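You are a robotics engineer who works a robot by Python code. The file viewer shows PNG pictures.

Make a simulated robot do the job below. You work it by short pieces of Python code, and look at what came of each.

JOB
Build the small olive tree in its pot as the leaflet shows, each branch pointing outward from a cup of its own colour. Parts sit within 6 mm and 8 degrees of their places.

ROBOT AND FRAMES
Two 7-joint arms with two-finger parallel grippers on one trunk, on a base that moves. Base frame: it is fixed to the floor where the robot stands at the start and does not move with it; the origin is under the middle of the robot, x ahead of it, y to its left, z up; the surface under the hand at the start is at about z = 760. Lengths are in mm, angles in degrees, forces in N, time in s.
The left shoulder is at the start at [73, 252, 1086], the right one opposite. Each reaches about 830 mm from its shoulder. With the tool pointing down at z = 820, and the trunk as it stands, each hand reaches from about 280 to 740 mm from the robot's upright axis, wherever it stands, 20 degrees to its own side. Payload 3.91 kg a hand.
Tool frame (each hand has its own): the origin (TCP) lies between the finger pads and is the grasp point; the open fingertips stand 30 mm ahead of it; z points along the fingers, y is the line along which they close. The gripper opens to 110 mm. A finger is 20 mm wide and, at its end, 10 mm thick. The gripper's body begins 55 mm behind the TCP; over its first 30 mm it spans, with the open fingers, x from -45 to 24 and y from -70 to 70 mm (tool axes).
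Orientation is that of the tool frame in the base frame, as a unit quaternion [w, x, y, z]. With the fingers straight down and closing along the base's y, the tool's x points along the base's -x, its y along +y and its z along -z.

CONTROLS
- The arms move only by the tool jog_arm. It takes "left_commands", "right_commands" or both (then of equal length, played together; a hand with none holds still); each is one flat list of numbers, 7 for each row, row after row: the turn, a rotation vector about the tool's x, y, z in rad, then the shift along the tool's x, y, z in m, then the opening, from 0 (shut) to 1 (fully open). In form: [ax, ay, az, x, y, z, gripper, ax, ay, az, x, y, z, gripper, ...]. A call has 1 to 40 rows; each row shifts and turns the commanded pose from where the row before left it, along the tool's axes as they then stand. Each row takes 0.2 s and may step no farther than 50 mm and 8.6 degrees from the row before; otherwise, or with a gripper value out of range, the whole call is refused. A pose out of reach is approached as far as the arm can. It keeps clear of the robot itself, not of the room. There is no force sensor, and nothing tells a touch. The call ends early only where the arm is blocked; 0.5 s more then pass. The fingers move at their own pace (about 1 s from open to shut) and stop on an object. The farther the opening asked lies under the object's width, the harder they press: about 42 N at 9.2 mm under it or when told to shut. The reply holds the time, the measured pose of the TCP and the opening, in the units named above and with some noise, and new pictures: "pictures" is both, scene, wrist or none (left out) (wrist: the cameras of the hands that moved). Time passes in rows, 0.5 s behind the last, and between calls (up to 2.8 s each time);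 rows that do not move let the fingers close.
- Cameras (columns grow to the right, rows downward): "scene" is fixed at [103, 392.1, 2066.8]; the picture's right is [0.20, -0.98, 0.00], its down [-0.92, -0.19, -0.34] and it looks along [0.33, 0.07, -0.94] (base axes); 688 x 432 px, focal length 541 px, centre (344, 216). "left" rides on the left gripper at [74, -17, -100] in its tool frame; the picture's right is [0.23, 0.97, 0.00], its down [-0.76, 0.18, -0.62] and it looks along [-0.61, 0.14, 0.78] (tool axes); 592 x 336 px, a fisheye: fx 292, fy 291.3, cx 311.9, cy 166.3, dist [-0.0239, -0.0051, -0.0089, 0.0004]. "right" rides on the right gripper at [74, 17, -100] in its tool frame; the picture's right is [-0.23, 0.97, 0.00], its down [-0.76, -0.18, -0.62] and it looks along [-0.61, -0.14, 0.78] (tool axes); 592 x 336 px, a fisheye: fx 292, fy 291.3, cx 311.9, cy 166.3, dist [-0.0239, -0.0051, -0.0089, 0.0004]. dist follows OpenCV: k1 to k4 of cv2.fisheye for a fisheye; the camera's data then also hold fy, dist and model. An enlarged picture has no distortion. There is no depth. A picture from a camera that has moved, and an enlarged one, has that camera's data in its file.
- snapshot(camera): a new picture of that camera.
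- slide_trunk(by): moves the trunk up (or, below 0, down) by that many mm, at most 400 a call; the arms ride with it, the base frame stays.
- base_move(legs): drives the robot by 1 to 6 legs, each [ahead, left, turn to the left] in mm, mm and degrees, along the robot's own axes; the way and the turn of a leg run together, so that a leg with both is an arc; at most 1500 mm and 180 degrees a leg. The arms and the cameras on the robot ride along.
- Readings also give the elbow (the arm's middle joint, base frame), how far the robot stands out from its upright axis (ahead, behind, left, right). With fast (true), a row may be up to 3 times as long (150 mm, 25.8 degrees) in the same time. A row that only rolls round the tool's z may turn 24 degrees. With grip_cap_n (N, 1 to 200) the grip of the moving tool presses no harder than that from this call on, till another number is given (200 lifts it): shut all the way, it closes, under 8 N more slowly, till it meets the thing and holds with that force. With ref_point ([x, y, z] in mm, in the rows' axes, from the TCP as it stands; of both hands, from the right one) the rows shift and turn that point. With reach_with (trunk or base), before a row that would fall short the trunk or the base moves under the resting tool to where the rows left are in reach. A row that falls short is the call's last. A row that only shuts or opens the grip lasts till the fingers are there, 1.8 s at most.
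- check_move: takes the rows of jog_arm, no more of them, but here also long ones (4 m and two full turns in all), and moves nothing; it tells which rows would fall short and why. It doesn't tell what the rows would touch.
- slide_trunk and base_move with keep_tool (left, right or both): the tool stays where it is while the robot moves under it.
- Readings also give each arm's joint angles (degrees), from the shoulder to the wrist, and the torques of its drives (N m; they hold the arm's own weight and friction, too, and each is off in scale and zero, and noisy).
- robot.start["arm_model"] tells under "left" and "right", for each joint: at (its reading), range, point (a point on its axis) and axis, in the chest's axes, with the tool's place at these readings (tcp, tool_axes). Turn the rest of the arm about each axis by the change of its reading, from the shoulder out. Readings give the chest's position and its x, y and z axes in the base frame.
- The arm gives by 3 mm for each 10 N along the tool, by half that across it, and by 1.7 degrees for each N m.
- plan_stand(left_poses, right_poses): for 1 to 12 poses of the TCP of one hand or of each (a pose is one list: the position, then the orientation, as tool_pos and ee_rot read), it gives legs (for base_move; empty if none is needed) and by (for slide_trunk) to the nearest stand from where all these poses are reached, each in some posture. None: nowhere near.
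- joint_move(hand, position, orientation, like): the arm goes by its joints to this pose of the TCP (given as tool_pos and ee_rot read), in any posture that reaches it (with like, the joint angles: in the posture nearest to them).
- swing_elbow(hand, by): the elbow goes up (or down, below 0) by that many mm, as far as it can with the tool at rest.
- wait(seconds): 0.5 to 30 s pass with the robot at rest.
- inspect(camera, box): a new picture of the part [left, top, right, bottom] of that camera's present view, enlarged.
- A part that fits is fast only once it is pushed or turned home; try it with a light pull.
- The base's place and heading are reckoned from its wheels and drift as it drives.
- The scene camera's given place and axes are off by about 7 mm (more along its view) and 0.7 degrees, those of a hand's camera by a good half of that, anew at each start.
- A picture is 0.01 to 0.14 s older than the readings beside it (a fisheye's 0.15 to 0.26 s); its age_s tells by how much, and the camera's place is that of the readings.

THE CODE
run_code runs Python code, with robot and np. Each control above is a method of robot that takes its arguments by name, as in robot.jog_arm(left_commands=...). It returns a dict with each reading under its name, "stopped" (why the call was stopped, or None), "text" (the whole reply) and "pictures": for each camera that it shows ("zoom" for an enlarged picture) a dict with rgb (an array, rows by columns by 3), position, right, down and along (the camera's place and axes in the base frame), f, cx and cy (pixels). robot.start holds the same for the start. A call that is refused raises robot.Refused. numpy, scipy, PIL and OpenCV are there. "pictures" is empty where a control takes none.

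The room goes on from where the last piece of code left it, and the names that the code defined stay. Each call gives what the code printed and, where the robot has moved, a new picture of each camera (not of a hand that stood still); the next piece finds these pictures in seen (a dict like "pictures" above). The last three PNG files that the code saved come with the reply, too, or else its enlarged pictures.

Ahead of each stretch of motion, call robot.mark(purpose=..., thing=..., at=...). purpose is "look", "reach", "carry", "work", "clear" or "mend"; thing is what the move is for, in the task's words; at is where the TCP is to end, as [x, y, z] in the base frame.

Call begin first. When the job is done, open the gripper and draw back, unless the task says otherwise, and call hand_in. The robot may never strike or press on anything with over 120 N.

Request:
begin()

```text
The code runs in /workdir/runs/start0.
t: 0.0
left_tool_pos: [305.0, 371.5, 1066.0]
left_ee_rot: [0.0, -0.001, 1.0, 0.0]
left_grip_width: 110.1
left_joint angles: [32.1, 99.5, 31.1, 132.9, 120.1, -106.0, 49.8]
left_joint torques: [5.77, 11.43, 5.56, -3.11, 0.12, -0.01, -0.05]
left_elbow: [96.5, 578.7, 1157.2]
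right_tool_pos: [426.5, 61.1, 1092.8]
right_ee_rot: [-0.001, 0.001, 1.0, 0.0]
right_grip_width: 110.1
right_joint angles: [129.3, -1.7, -65.0, 85.1, 97.2, -115.2, 90.4]
right_joint torques: [15.3, 0.44, 7.71, -0.86, 0.2, -0.23, 0.03]
right_elbow: [398.3, -213.6, 1148.5]
trunk travel left (down, up): [-350.0, 164.0]
robot x, y, heading: [-1.9, 2.4, -0.1]
stands out: [483.0, 306.0, 651.0, 315.0]
chest position: [56.5, 0.3, 1096.5]
chest axes: [[0.8595, 0.0, -0.5112], [0.0, 1.0, 0.0], [0.5112, 0.0, 0.8595]]
at 0 s; pictures: scene, right, left
```

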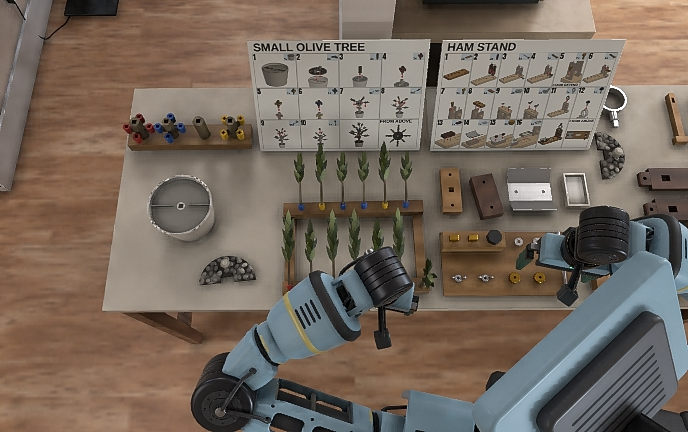

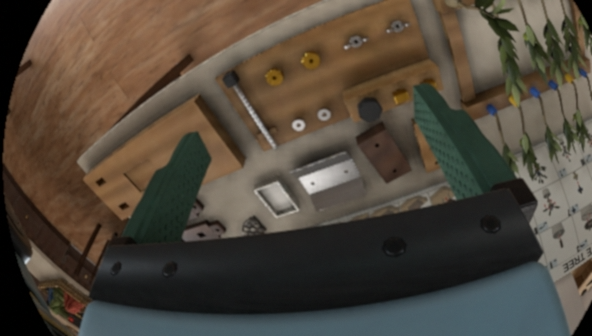

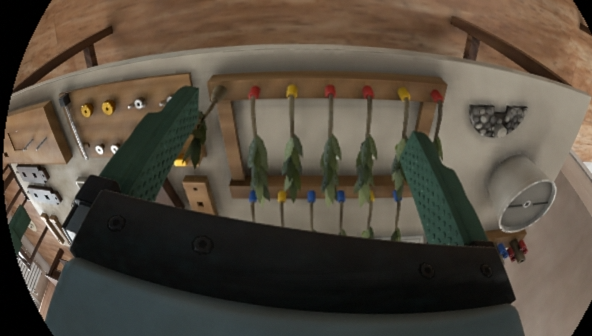

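```python
from PIL import Image
import json
def save(p,name):
    Image.fromarray(np.asarray(p['rgb']).astype(np.uint8)).save(name)
r=robot.inspect(camera='scene',box=[244,36,436,156]); print(r['text']); z=r['pictures']['zoom']; print({k:(v if k!='rgb' else v.shape) for k,v in z.items()})
save(z,'leaf.png')
print(robot.start.keys())
print(json.dumps(robot.start['arm_model'],default=str))
for c,p in robot.start['pictures'].items(): print(c,{k:(v if k!='rgb' else v.shape) for k,v in p.items()})
```

```text
3.58 times; it has an f, cx and cy of its own
{'position': array([ 103. ,  392.1, 2066.8]), 'right': array([ 0.1993, -0.9799,  0.    ]), 'down': array([-0.9229, -0.1877, -0.3363]), 'along': array([ 0.3295,  0.067 , -0.9418]), 'f': 1939.2, 'cx': 358.3, 'cy': 646.0, 'age_s': 0.114, 'rgb': (432, 688, 3)}
dict_keys(['stopped', 'text', 't', 'left_tool_pos', 'left_ee_rot', 'left_grip_width', 'left_joint angles', 'left_joint torques', 'left_elbow', 'right_tool_pos', 'right_ee_rot', 'right_grip_width', 'right_joint angles', 'right_joint torques', 'right_elbow', 'trunk travel left (down, up)', 'robot x, y, heading', 'stands out', 'chest position', 'chest axes', 'pictures', 'arm_model'])
{"left": {"at": [32.12, 99.53, 31.08, 132.92, 120.06, -105.97, 49.84], "range": [[-66.0, 170.0], [-23.0, 147.0], [-147.0, 147.0], [2.0, 144.0], [-164.0, 164.0], [-115.0, 115.0], [-172.0, 172.0]], "point": [[20.0, 182.0, 0.0], [20.0, 252.0, 0.0], [11.2, 350.5, 14.0], [4.3, 577.6, 73.3], [50.3, 525.4, 148.9], [132.4, 372.0, 264.5], [160.5, 372.0, 217.3]], "axis": [[0.0, -1.0, 0.0], [0.8469, 0.0, 0.5317], [0.0881, -0.9862, -0.1403], [0.8863, 0.1418, -0.4409], [-0.3929, 0.7342, -0.5536], [-0.6561, -0.6457, -0.3906], [-0.5113, -0.0003, 0.8594]], "slides": [false, false, false, false, false, false, false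], "tcp": [229.6, 372.1, 101.3], "tool_axes": [[-0.8594, -0.001, -0.5113], [-0.001, 1.0, -0.0002], [0.5113, 0.0003, -0.8594]]}, "right": {"at": [129.34, -1.72, -65.02, 85.05, 97.24, -115.17, 90.4], "range": [[-66.0, 170.0], [-23.0, 147.0], [-147.0, 147.0], [2.0, 144.0], [-164.0, 164.0], [-115.0, 115.0], [-172.0, 172.0]], "point": [[20.0, -182.0, 0.0], [20.0, -252.0, 0.0], [97.2, -249.0, 63.3], [268.6, -214.8, 220.2], [270.7, -127.3, 274.0], [224.6, 61.8, 349.8], [252.6, 61.8, 302.5]], "axis": [[0.0, -1.0, 0.0], [0.6339, 0.0, -0.7734], [0.7731, 0.03, 0.6336], [-0.5648, -0.4222, 0.7091], [-0.221, 0.9052, 0.3629], [0.8599, 0.0054, 0.5104], [0.5104, -0.0004, -0.8599]], "slides": [false, false, false, false, false, false, false], "tcp": [321.5, 61.7, 186.4], "tool_axes": [[-0.8599, 0.0015, -0.5104], [0.0015, 1.0, 0.0004], [0.5104, -0.0004, -0.8599]]}}
scene {'position': array([ 103. ,  392.1, 2066.8]), 'right': array([ 0.1993, -0.9799,  0.    ]), 'down': array([-0.9229, -0.1877, -0.3363]), 'along': array([ 0.3295,  0.067 , -0.9418]), 'f': 541.2, 'cx': 344.0, 'cy': 216.0, 'age_s': 0.114, 'rgb': (432, 688, 3)}
right {'position': array([ 354.5,   79.3, 1193.3]), 'right': array([2.291e-01, 9.734e-01, 3.000e-04]), 'down': array([ 0.7616, -0.1795,  0.6228]), 'along': array([ 0.6063, -0.1424, -0.7824]), 'f': 292.0, 'cx': 311.9, 'cy': 166.3, 'fy': 291.3, 'dist': array([-0.0239, -0.0051, -0.0089,  0.0004]), 'model': 'fisheye', 'age_s': 0.209, 'rgb': (336, 592, 3)}
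left {'position': array([ 230.6,  355.7, 1167.2]), 'right': array([-2.288e-01,  9.735e-01,  4.000e-04]), 'down': array([0.7608, 0.1786, 0.6239]), 'along': array([ 0.6072,  0.143 , -0.7815]), 'f': 292.0, 'cx': 311.9, 'cy': 166.3, 'fy': 291.3, 'dist': array([-0.0239, -0.0051, -0.0089,  0.0004]), 'model': 'fisheye', 'age_s': 0.163, 'rgb': (336, 592, 3)}
at 0 s; pictures: leaf.png
```

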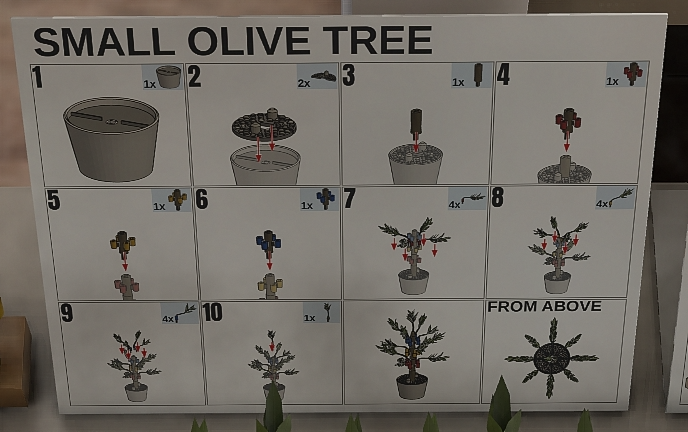

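```python
def zoom(cam,box,name=None,scale=1):
    r=robot.inspect(camera=cam,box=list(box)); z=r['pictures']['zoom']
    if name:
        im=Image.fromarray(np.asarray(z['rgb']).astype(np.uint8))
        if scale!=1: im=im.resize((int(im.width*scale),int(im.height*scale)),Image.LANCZOS)
        im.save(name)
    return z
zoom('scene',[250,50,342,108],'a.png',1.6)
zoom('scene',[336,50,428,108],'b.png',1.6)
zoom('scene',[254,86,342,152],'c.png',1.6)
```

```text
at 0 s; pictures: a.png, b.png, c.png
```

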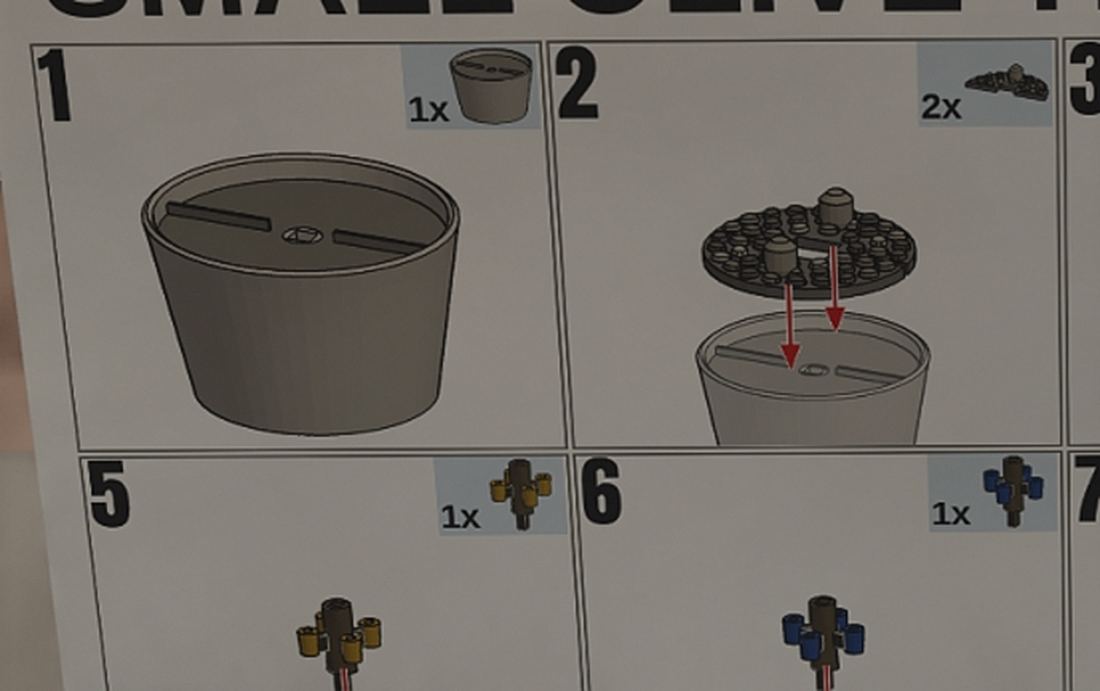

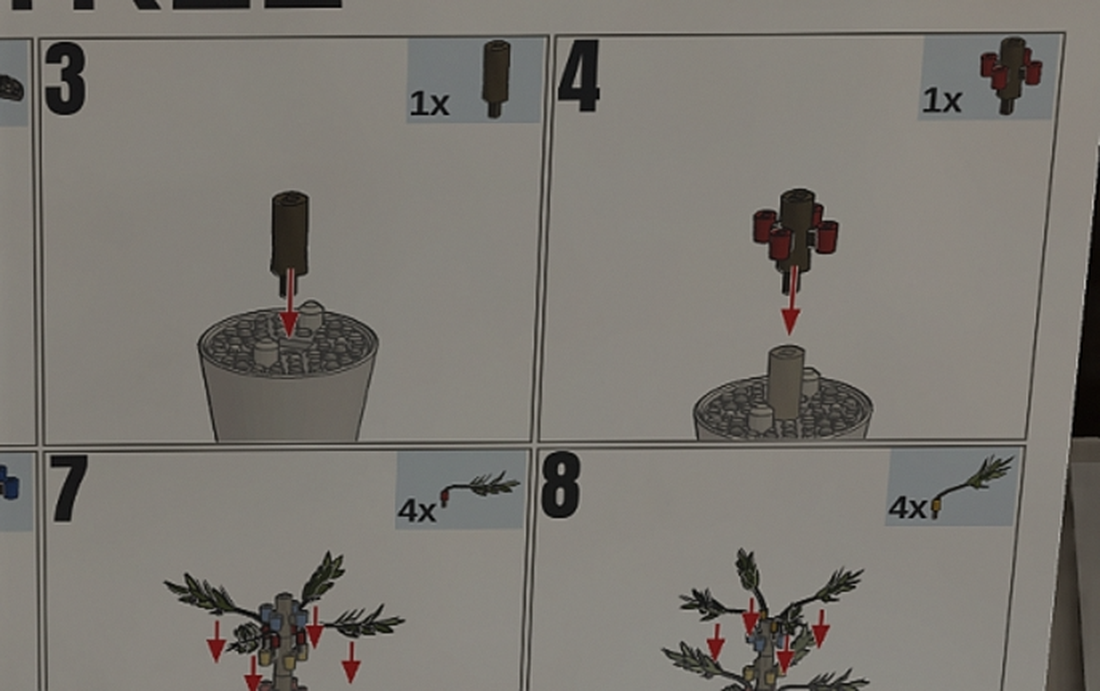

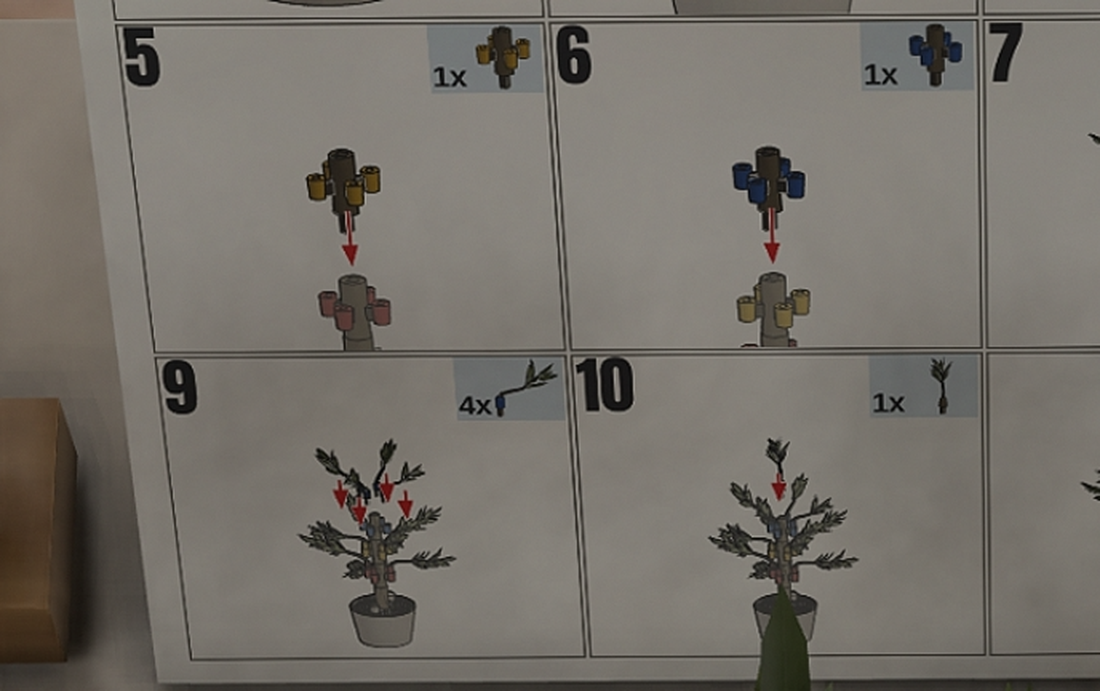

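```python
zoom('scene',[336,86,424,152],'a.png',1.6)
zoom('scene',[116,98,256,168],'b.png',1.6)
zoom('scene',[130,165,280,295],'c.png',1.6)
```

```text
at 0 s; pictures: a.png, b.png, c.png
```

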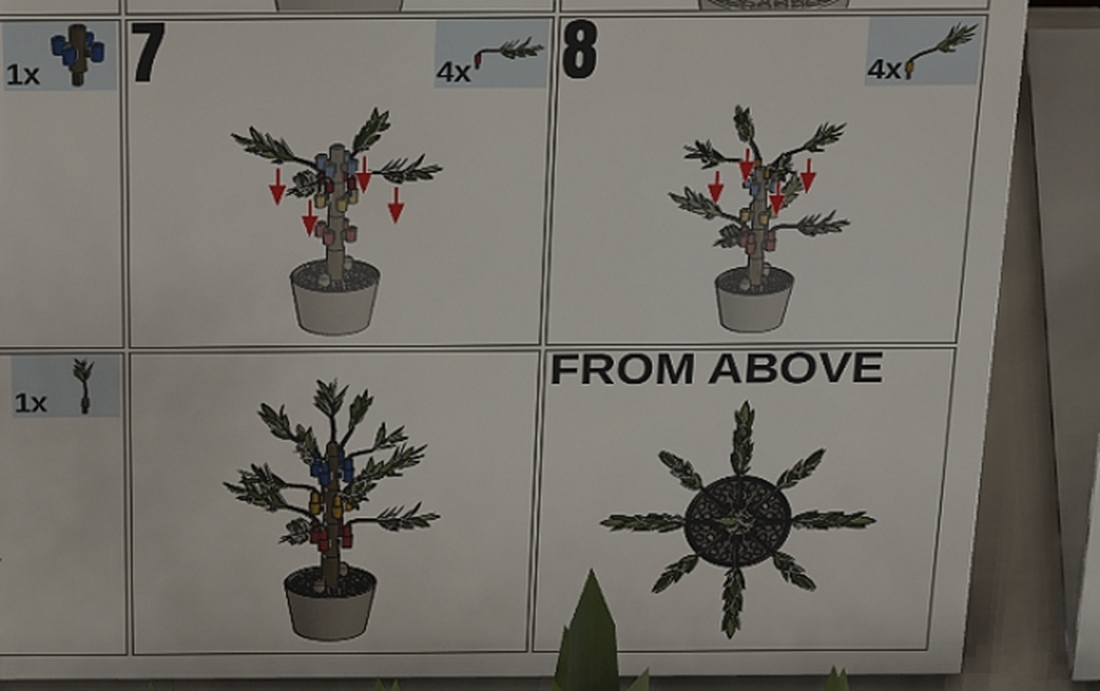

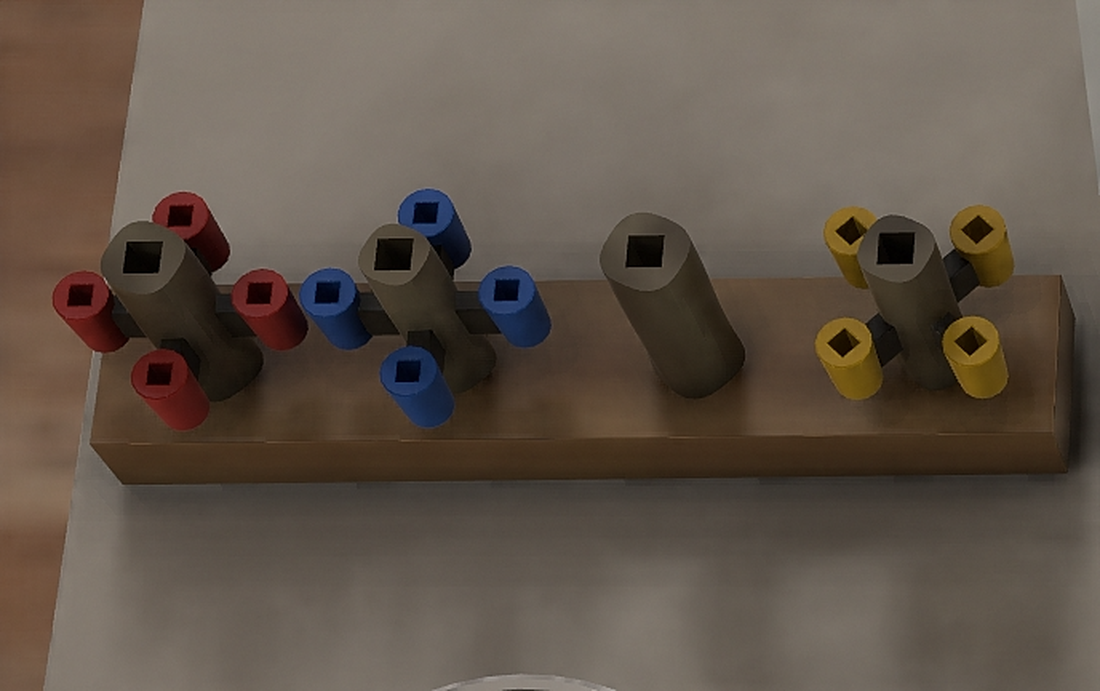

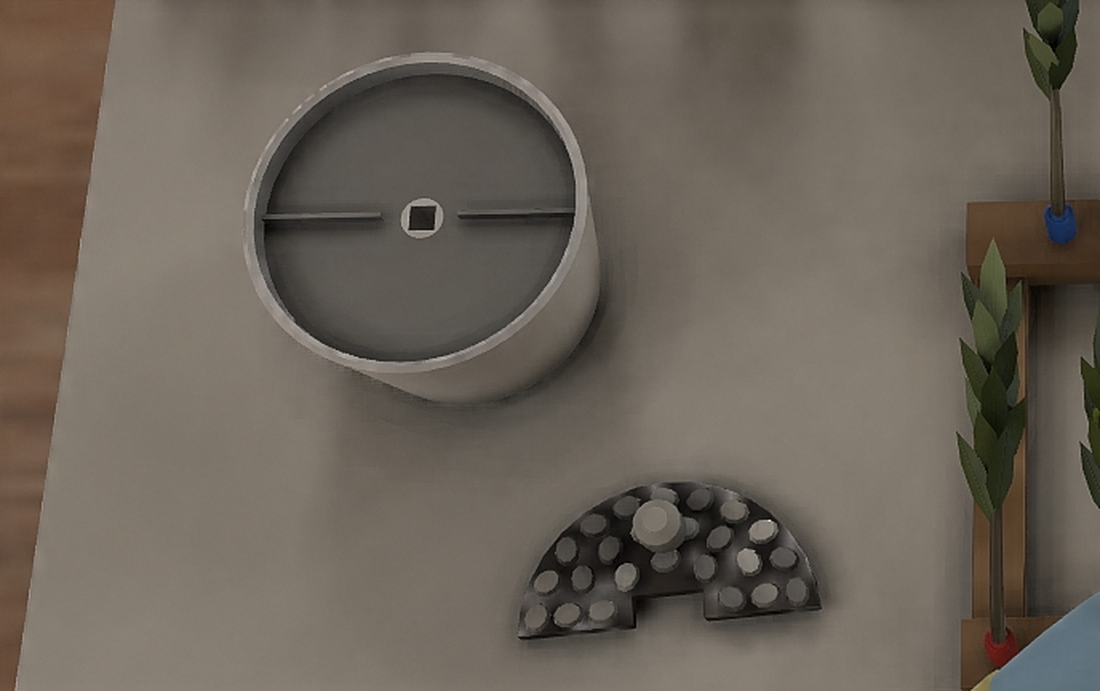

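```python
zoom('scene',[270,130,450,300],'a.png',1.6)
zoom('scene',[560,80,688,220],'b.png',1.6)
zoom('left',[190,60,470,240],'c.png',1.6)
```

```text
at 0 s; pictures: a.png, b.png, c.png
```

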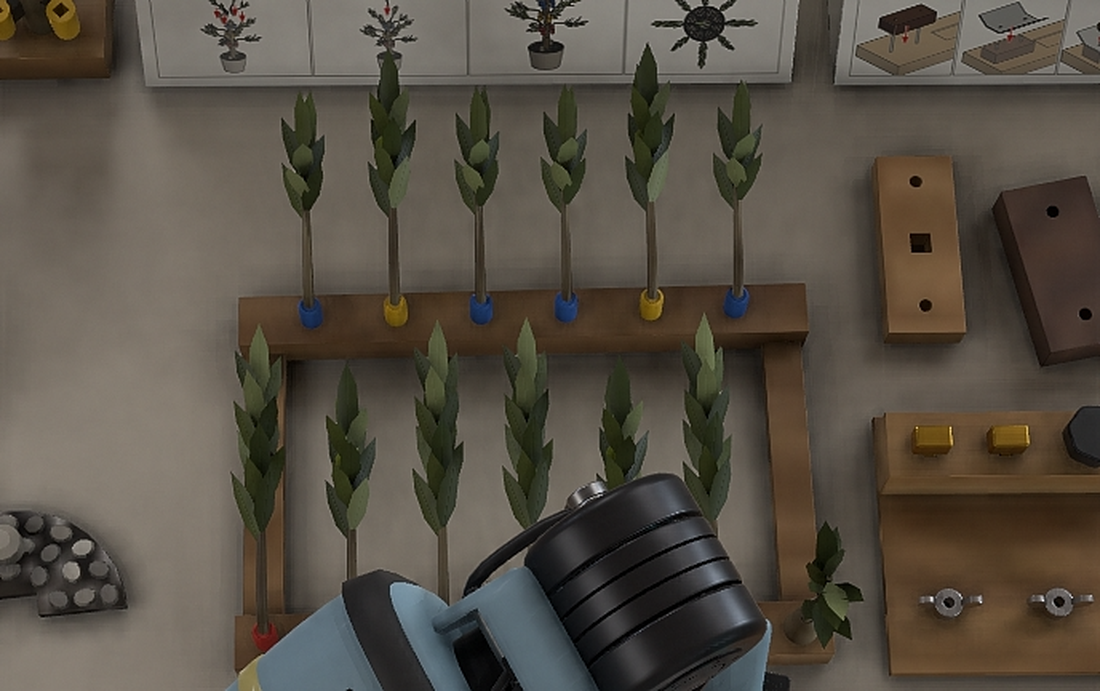

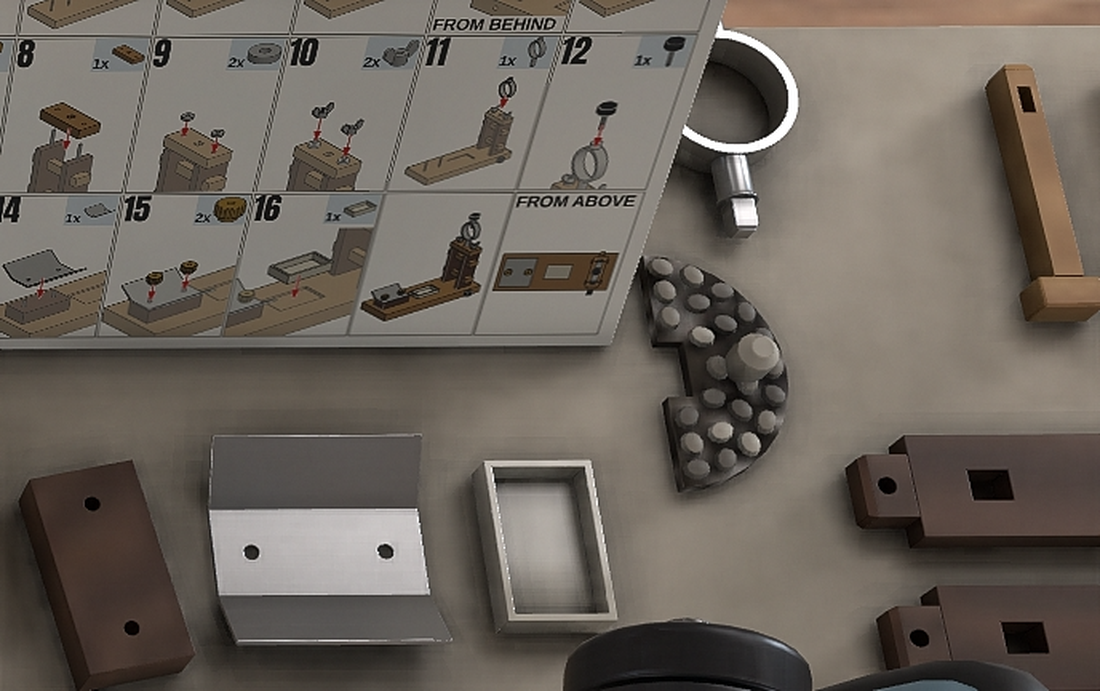

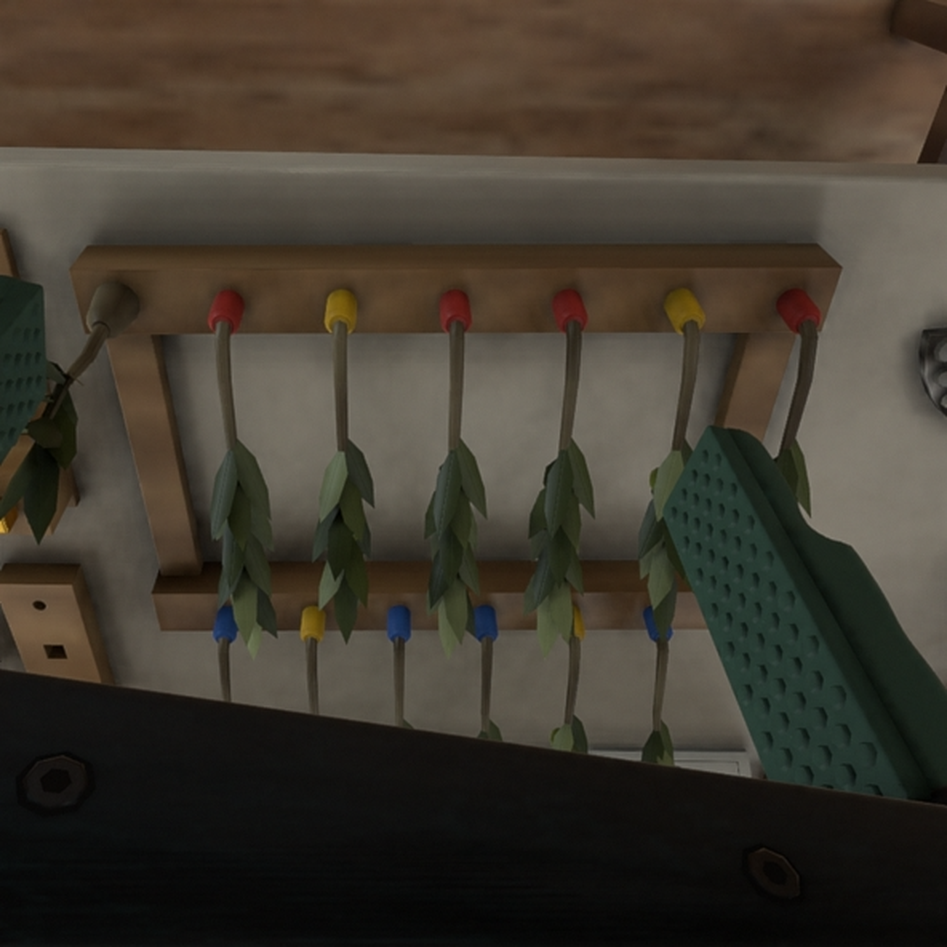

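```python
import cv2, pickle
from scipy.spatial.transform import Rotation as Rot
from scipy.optimize import least_squares
np.set_printoptions(precision=2,suppress=True,linewidth=150)
Z={}
def zoom(cam,box,name=None,scale=1):
    r=robot.inspect(camera=cam,box=[int(b) for b in box]); z=dict(r['pictures']['zoom']); z['cam']=cam
    z['scale']=scale
    if name:
        im=Image.fromarray(np.asarray(z['rgb']).astype(np.uint8))
        if scale!=1: im=im.resize((int(round(im.width*scale)),int(round(im.height*scale))),Image.LANCZOS)
        im.save(name+'.png'); Z[name]=z
    return z
def ray(p,u,v):
    s=p.get('scale',1)
    u=(u+.5)/s-.5; v=(v+.5)/s-.5
    if p.get('model')=='fisheye':
        K=np.array([[p['f'],0,p['cx']],[0,p['fy'],p['cy']],[0,0,1.]])
        x,y=cv2.fisheye.undistortPoints(np.array([[[u,v]]],float),K,np.array(p['dist'],float))[0,0]
    else:
        x=(u-p['cx'])/p['f']; y=(v-p['cy'])/p['f']
    d=x*np.array(p['right'])+y*np.array(p['down'])+np.array(p['along'])
    return np.array(p['position'],float), d/np.linalg.norm(d)
def hit(p,u,v,z):
    o,d=ray(p,u,v); return o+d*(z-o[2])/d[2]
def tri(*rays):
    A=np.zeros((3,3));b=np.zeros(3)
    for o,d in rays:
        M=np.eye(3)-np.outer(d,d);A+=M;b+=M@o
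    X=np.linalg.solve(A,b)
    return X,[round(float(np.linalg.norm(np.cross(X-o,d))),2) for o,d in rays]
def proj(p,X):
    X=np.atleast_2d(np.array(X,float))-p['position']
    c=np.stack([X@p['right'],X@p['down'],X@p['along']],1)
    if p.get('model')=='fisheye':
        r=np.hypot(c[:,0],c[:,1]); th=np.arctan2(r,c[:,2]); k=p['dist']
        td=th*(1+k[0]*th**2+k[1]*th**4+k[2]*th**6+k[3]*th**8)
        uv=np.stack([p['f']*td*c[:,0]/r+p['cx'],p['fy']*td*c[:,1]/r+p['cy']],1)
    else:
        uv=np.stack([p['f']*c[:,0]/c[:,2]+p['cx'],p['f']*c[:,1]/c[:,2]+p['cy']],1)
    s=p.get('scale',1)
    return np.squeeze((uv+.5)*s-.5)
S0=robot.start['pictures']
for nm,uv in dict(tabFL=(104,310),tabBL=(132,88),pot=(180,206),g1=(226,264),g2=(612,155),rackFL=(284,294),rackBR=(422,202),blk=(129,150),blk2=(252,149),leafL=(261,150),leafR=(420,150),leaf2R=(590,150)).items():
    print(nm,hit(S0['scene'],*uv,760),hit(S0['scene'],*uv,850))
z=zoom('left',[450,80,570,290],'l0a'); print({k:(v if k!='rgb' else v.shape) for k,v in z.items()})
zoom('right',[200,150,320,260],'r0a')
zoom('right',[420,0,592,200],'r0b')
```

```text
tabFL [ 208.6  1004.79  760.  ] [201.32 962.59 850.  ]
tabBL [ 814.86 1142.66  760.  ] [ 765.84 1090.97  850.  ]
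pot [502.7  905.28 760.  ] [475.17 869.94 850.  ]
g1 [377.63 747.18 760.  ] [358.72 722.72 850.  ]
g2 [ 872.45 -181.98  760.  ] [ 819.45 -142.45  850.  ]
rackFL [333.14 588.18 760.  ] [317.29 574.67 850.  ]
rackBR [638.13 294.95 760.  ] [601.27 301.64 850.  ]
blk [ 629.43 1087.25  760.  ] [ 593.18 1039.37  850.  ]
blk2 [698.03 764.92 760.  ] [657.05 739.25 850.  ]
leafL [699.95 740.52 760.  ] [658.84 716.53 850.  ]
leafR [784.9  322.88 760.  ] [737.93 327.64 850.  ]
leaf2R [ 875.72 -123.66  760.  ] [822.5  -88.14 850.  ]
{'position': array([ 230.6,  355.7, 1167.2]), 'right': array([-0.23,  0.97,  0.  ]), 'down': array([0.76, 0.18, 0.62]), 'along': array([ 0.61,  0.14, -0.78]), 'f': 507.7, 'cx': -209.1, 'cy': 232.5, 'age_s': 0.163, 'rgb': (592, 592, 3), 'cam': 'left', 'scale': 1}
at 0 s; pictures: l0a.png, r0a.png, r0b.png
```

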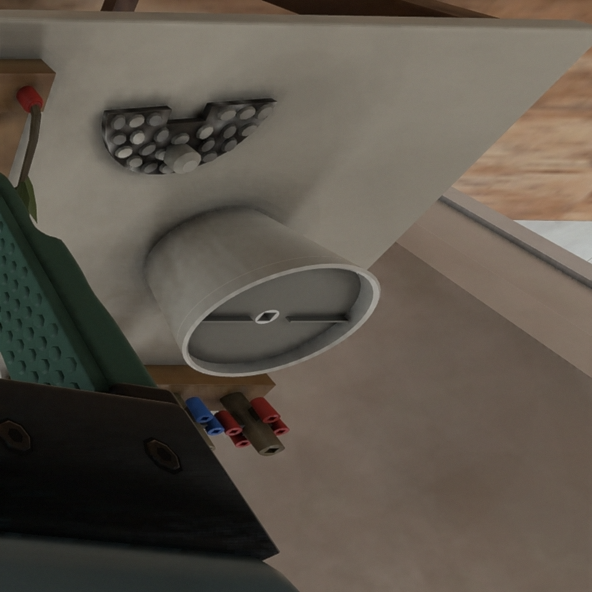

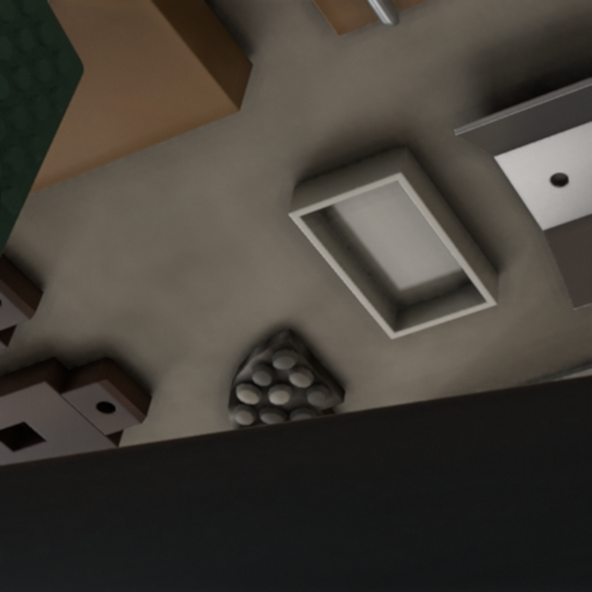

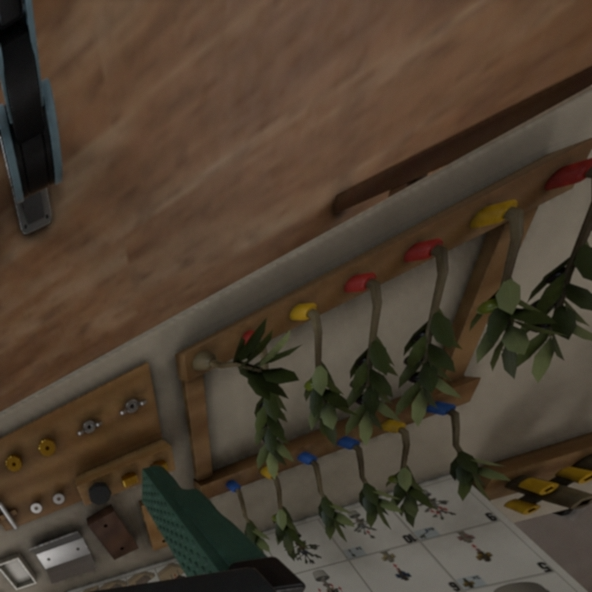

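```python
zoom('scene',[338,116,382,152],'lf_final',1.6)
zoom('right',[470,40,592,150],'r0c',1.7)
zoom('left',[190,70,330,220],'l0b',1.7)
```

```text
at 0 s; pictures: lf_final.png, r0c.png, l0b.png
```

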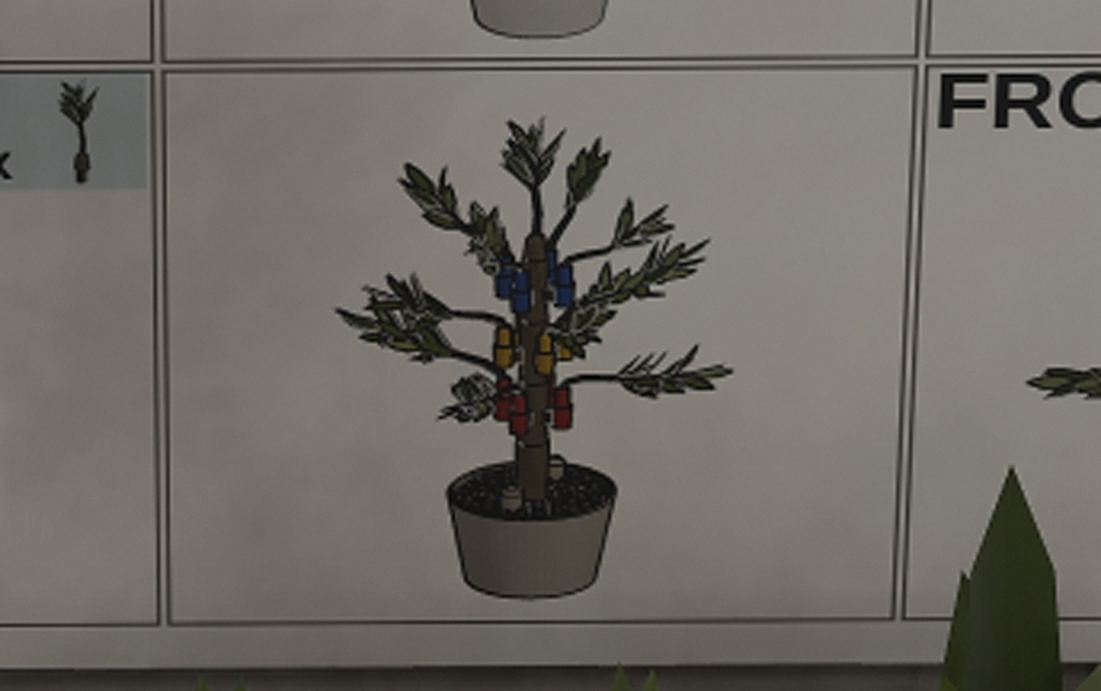

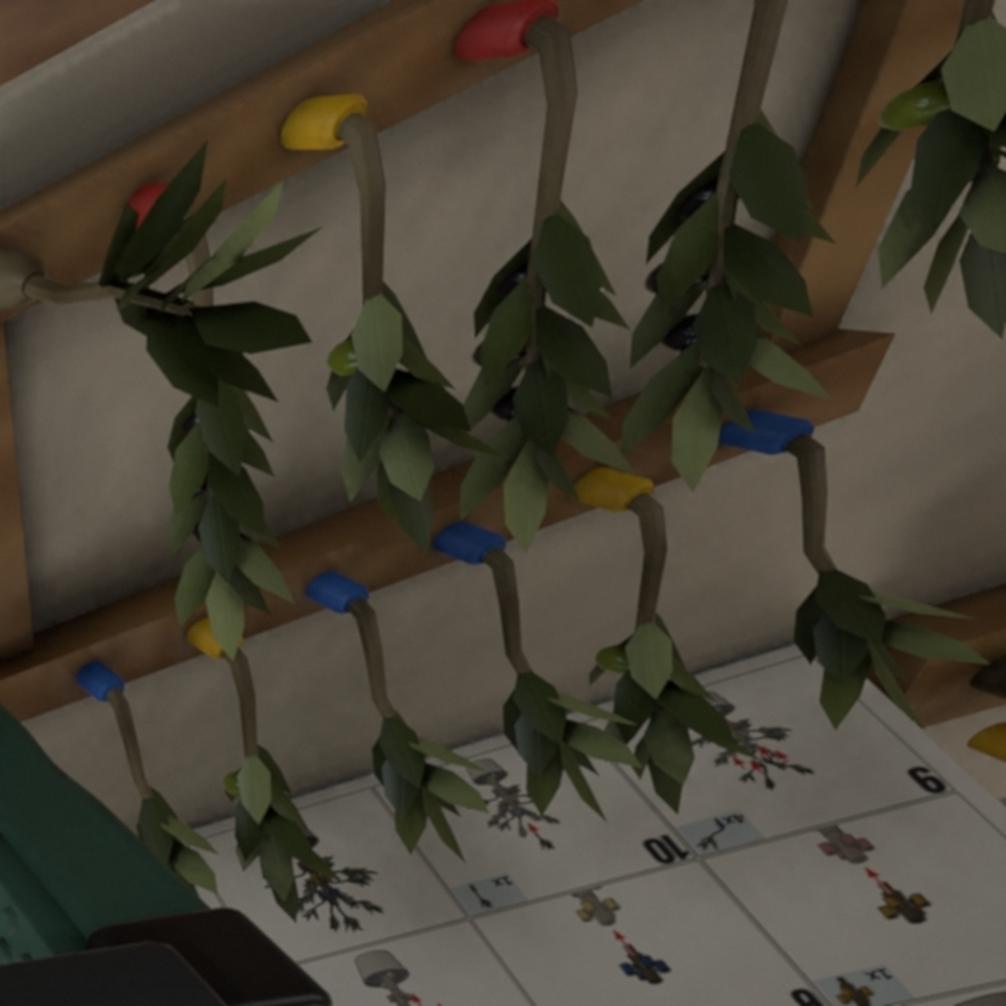

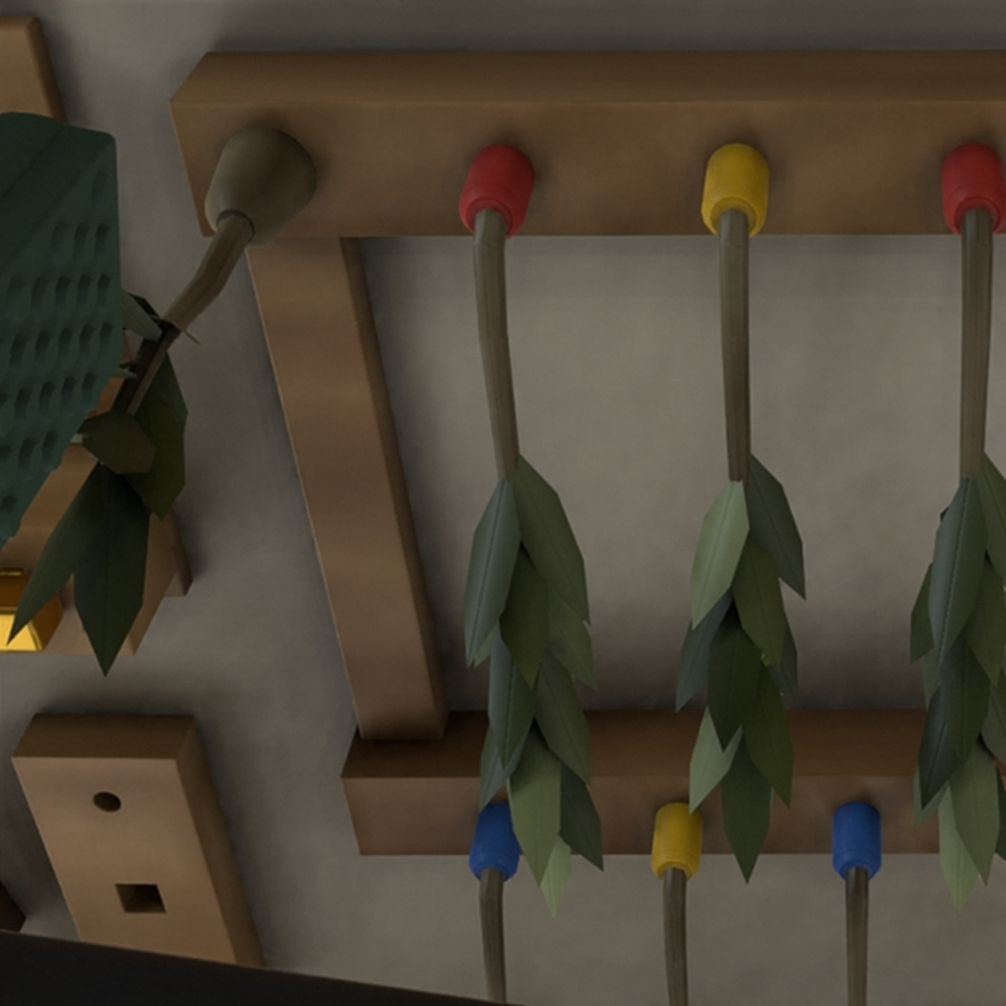

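```python
L=Z['l0b'];R=Z['r0c']
pts=dict(yF_top=((733,218),(353,124)), yF_leaf0=((737,482),(378,297)), yF_l1tip=((694,627),(384,391)), yF_tip=((747,882),(430,548)),
 rF_top=((976,217),(541,32)), rF_leaf0=((984,455),(560,200)), rF_tip=((958,912),(528,549)),
 r0_tip=((554,916),(233,661)),
 b0_top=((492,873),(115,692)), y0_top=((675,873),(232,650)), b1_top=((857,873),(358,605)), top_sl=((233,222),(32,290)))
for k,(a,b) in pts.items():
    X,e=tri(ray(L,*a),ray(R,*b)); print(k,X,e)
zoom('scene',[276,135,356,225],'s0a',1.6)
zoom('scene',[350,135,445,225],'s0b',1.6)
zoom('scene',[276,205,356,300],'s0c',1.6)
```

```text
yF_top [395.13 367.37 816.53] [0.92, 0.92]
yF_leaf0 [446.75 379.09 836.94] [0.64, 0.64]
yF_l1tip [473.09 375.53 857.45] [0.66, 0.66]
yF_tip [529.96 399.27 875.64] [0.08, 0.08]
rF_top [383.85 417.83 816.2 ] [1.49, 1.49]
rF_leaf0 [431.06 431.98 831.98] [1.27, 1.27]
rF_tip [549.64 457.05 855.9 ] [0.64, 0.64]
r0_tip [575.71 356.89 855.03] [0.71, 0.71]
b0_top [607.42 337.67 813.86] [0.7, 0.7]
y0_top [596.13 388.39 813.67] [0.98, 0.98]
b1_top [584.6  438.9  813.87] [1.34, 1.34]
top_sl [418.22 265.48 821.18] [1.31, 1.31]
at 0 s; pictures: s0a.png, s0b.png, s0c.png
```

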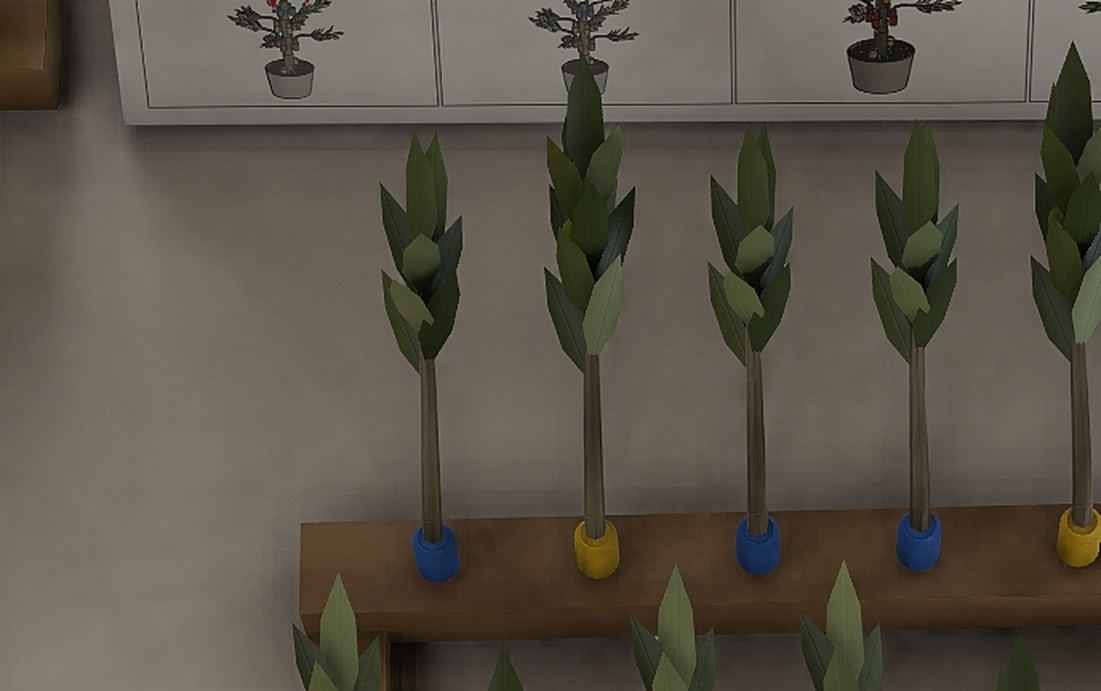

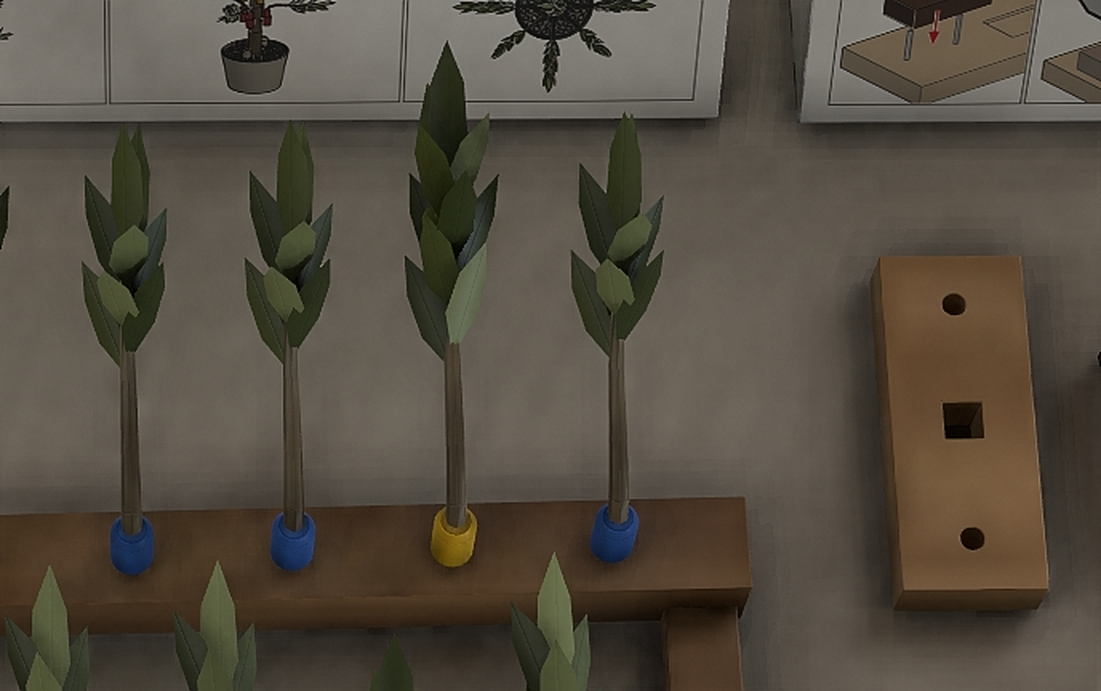

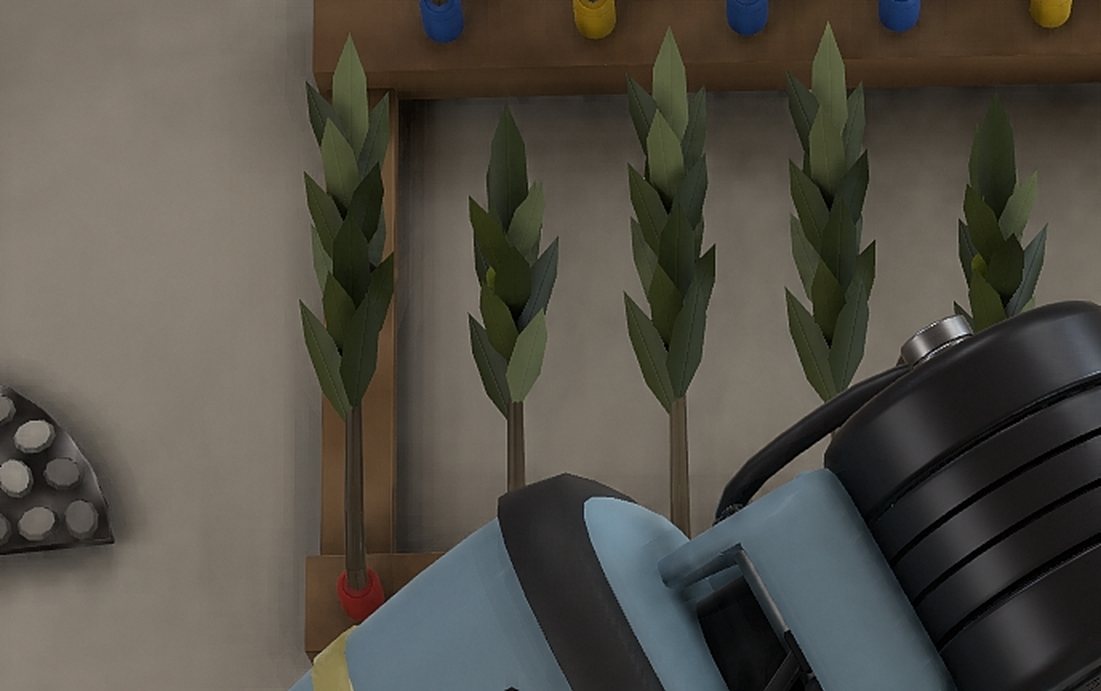

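```python
zoom('left',[485,150,565,230],'l0pot',1.7)
zoom('left',[485,222,540,277],'l0tr',1.7)
zoom('scene',[118,108,192,156],'s0tr1',1.6)
```

```text
at 0 s; pictures: l0pot.png, l0tr.png, s0tr1.png
```

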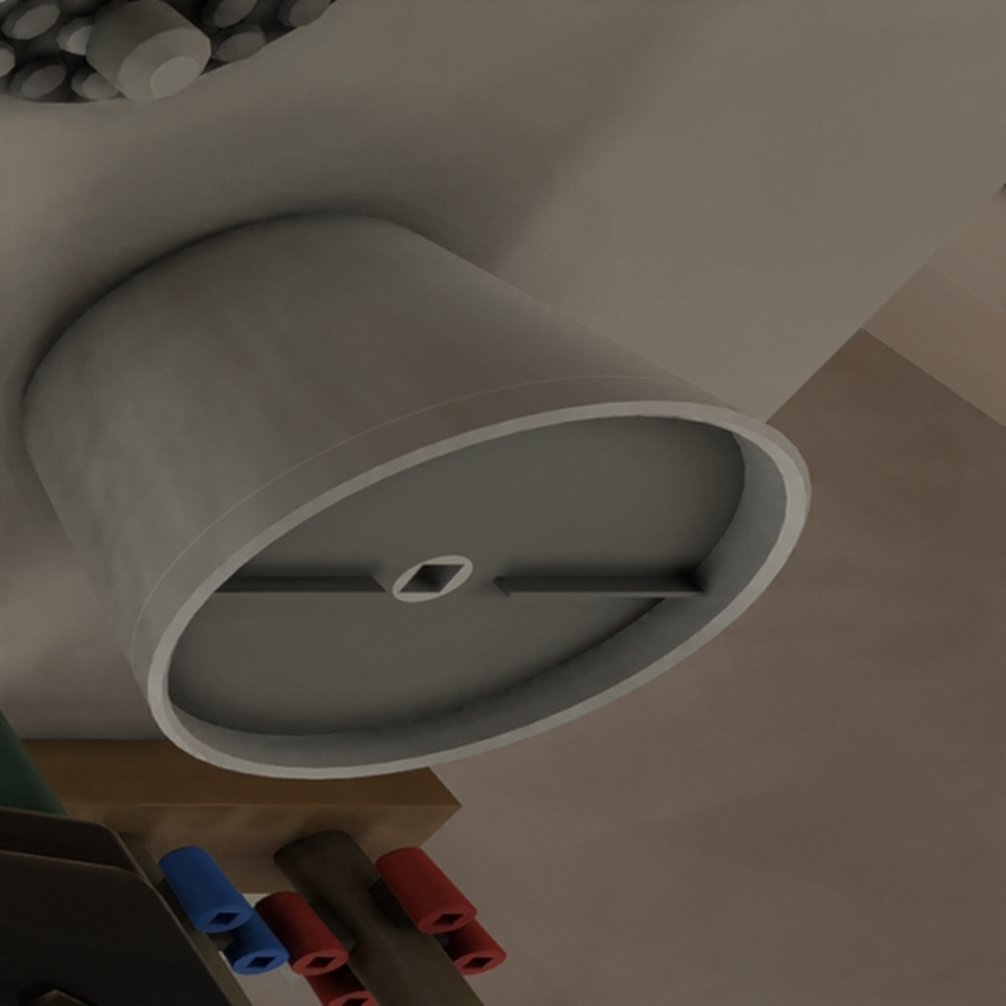

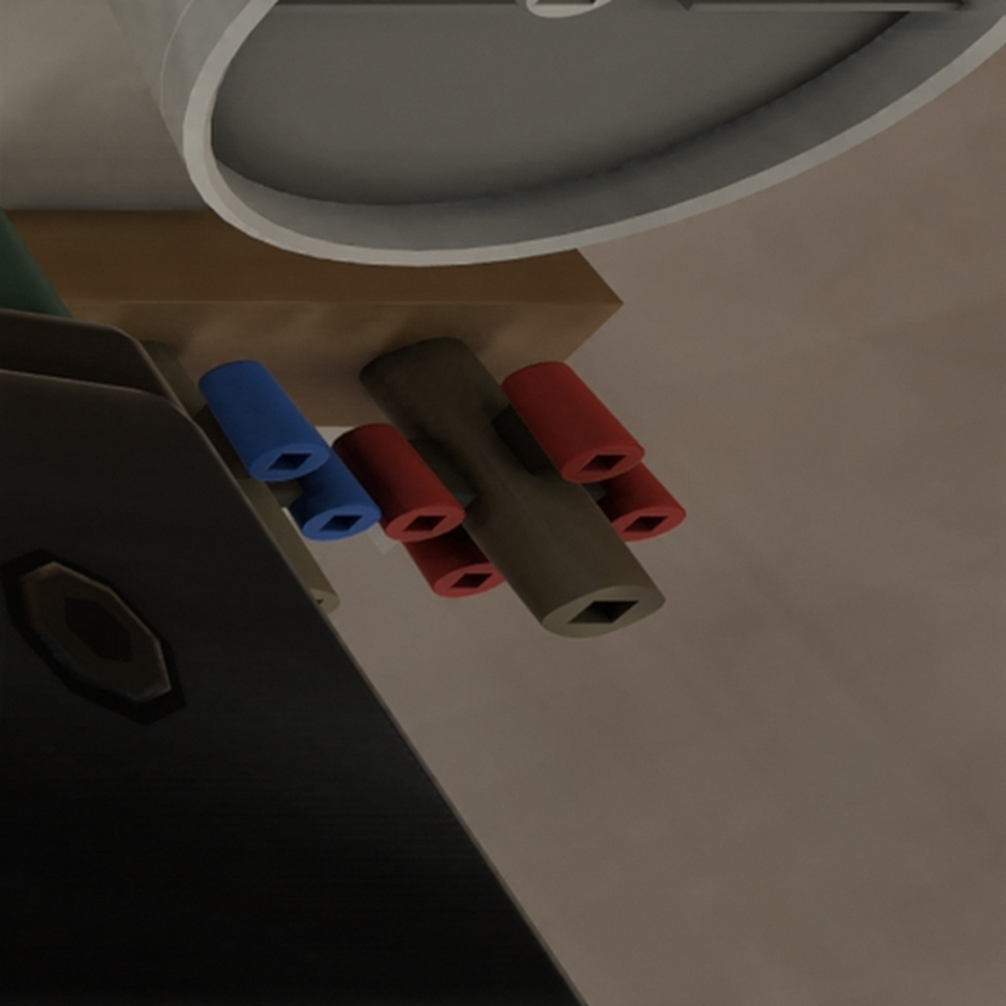

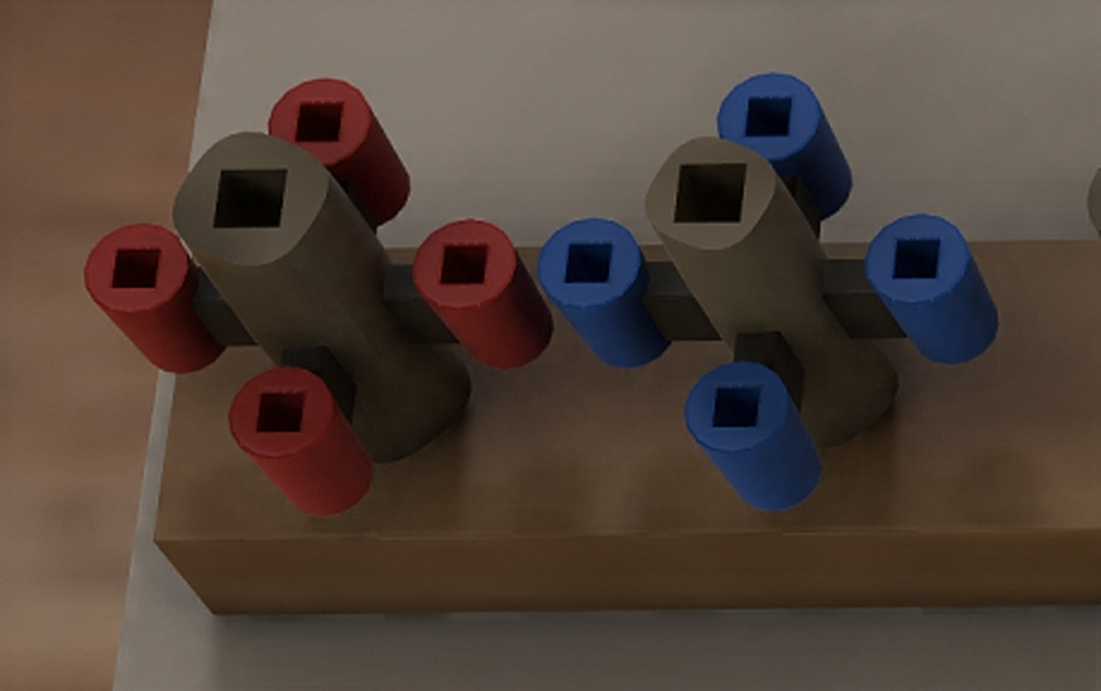

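```python
zoom('scene',[184,108,258,156],'s0tr2',1.6)
zoom('scene',[140,170,222,248],'s0pot',1.6)
zoom('scene',[190,245,266,293],'s0g1',1.6)
```

```text
at 0 s; pictures: s0tr2.png, s0pot.png, s0g1.png
```

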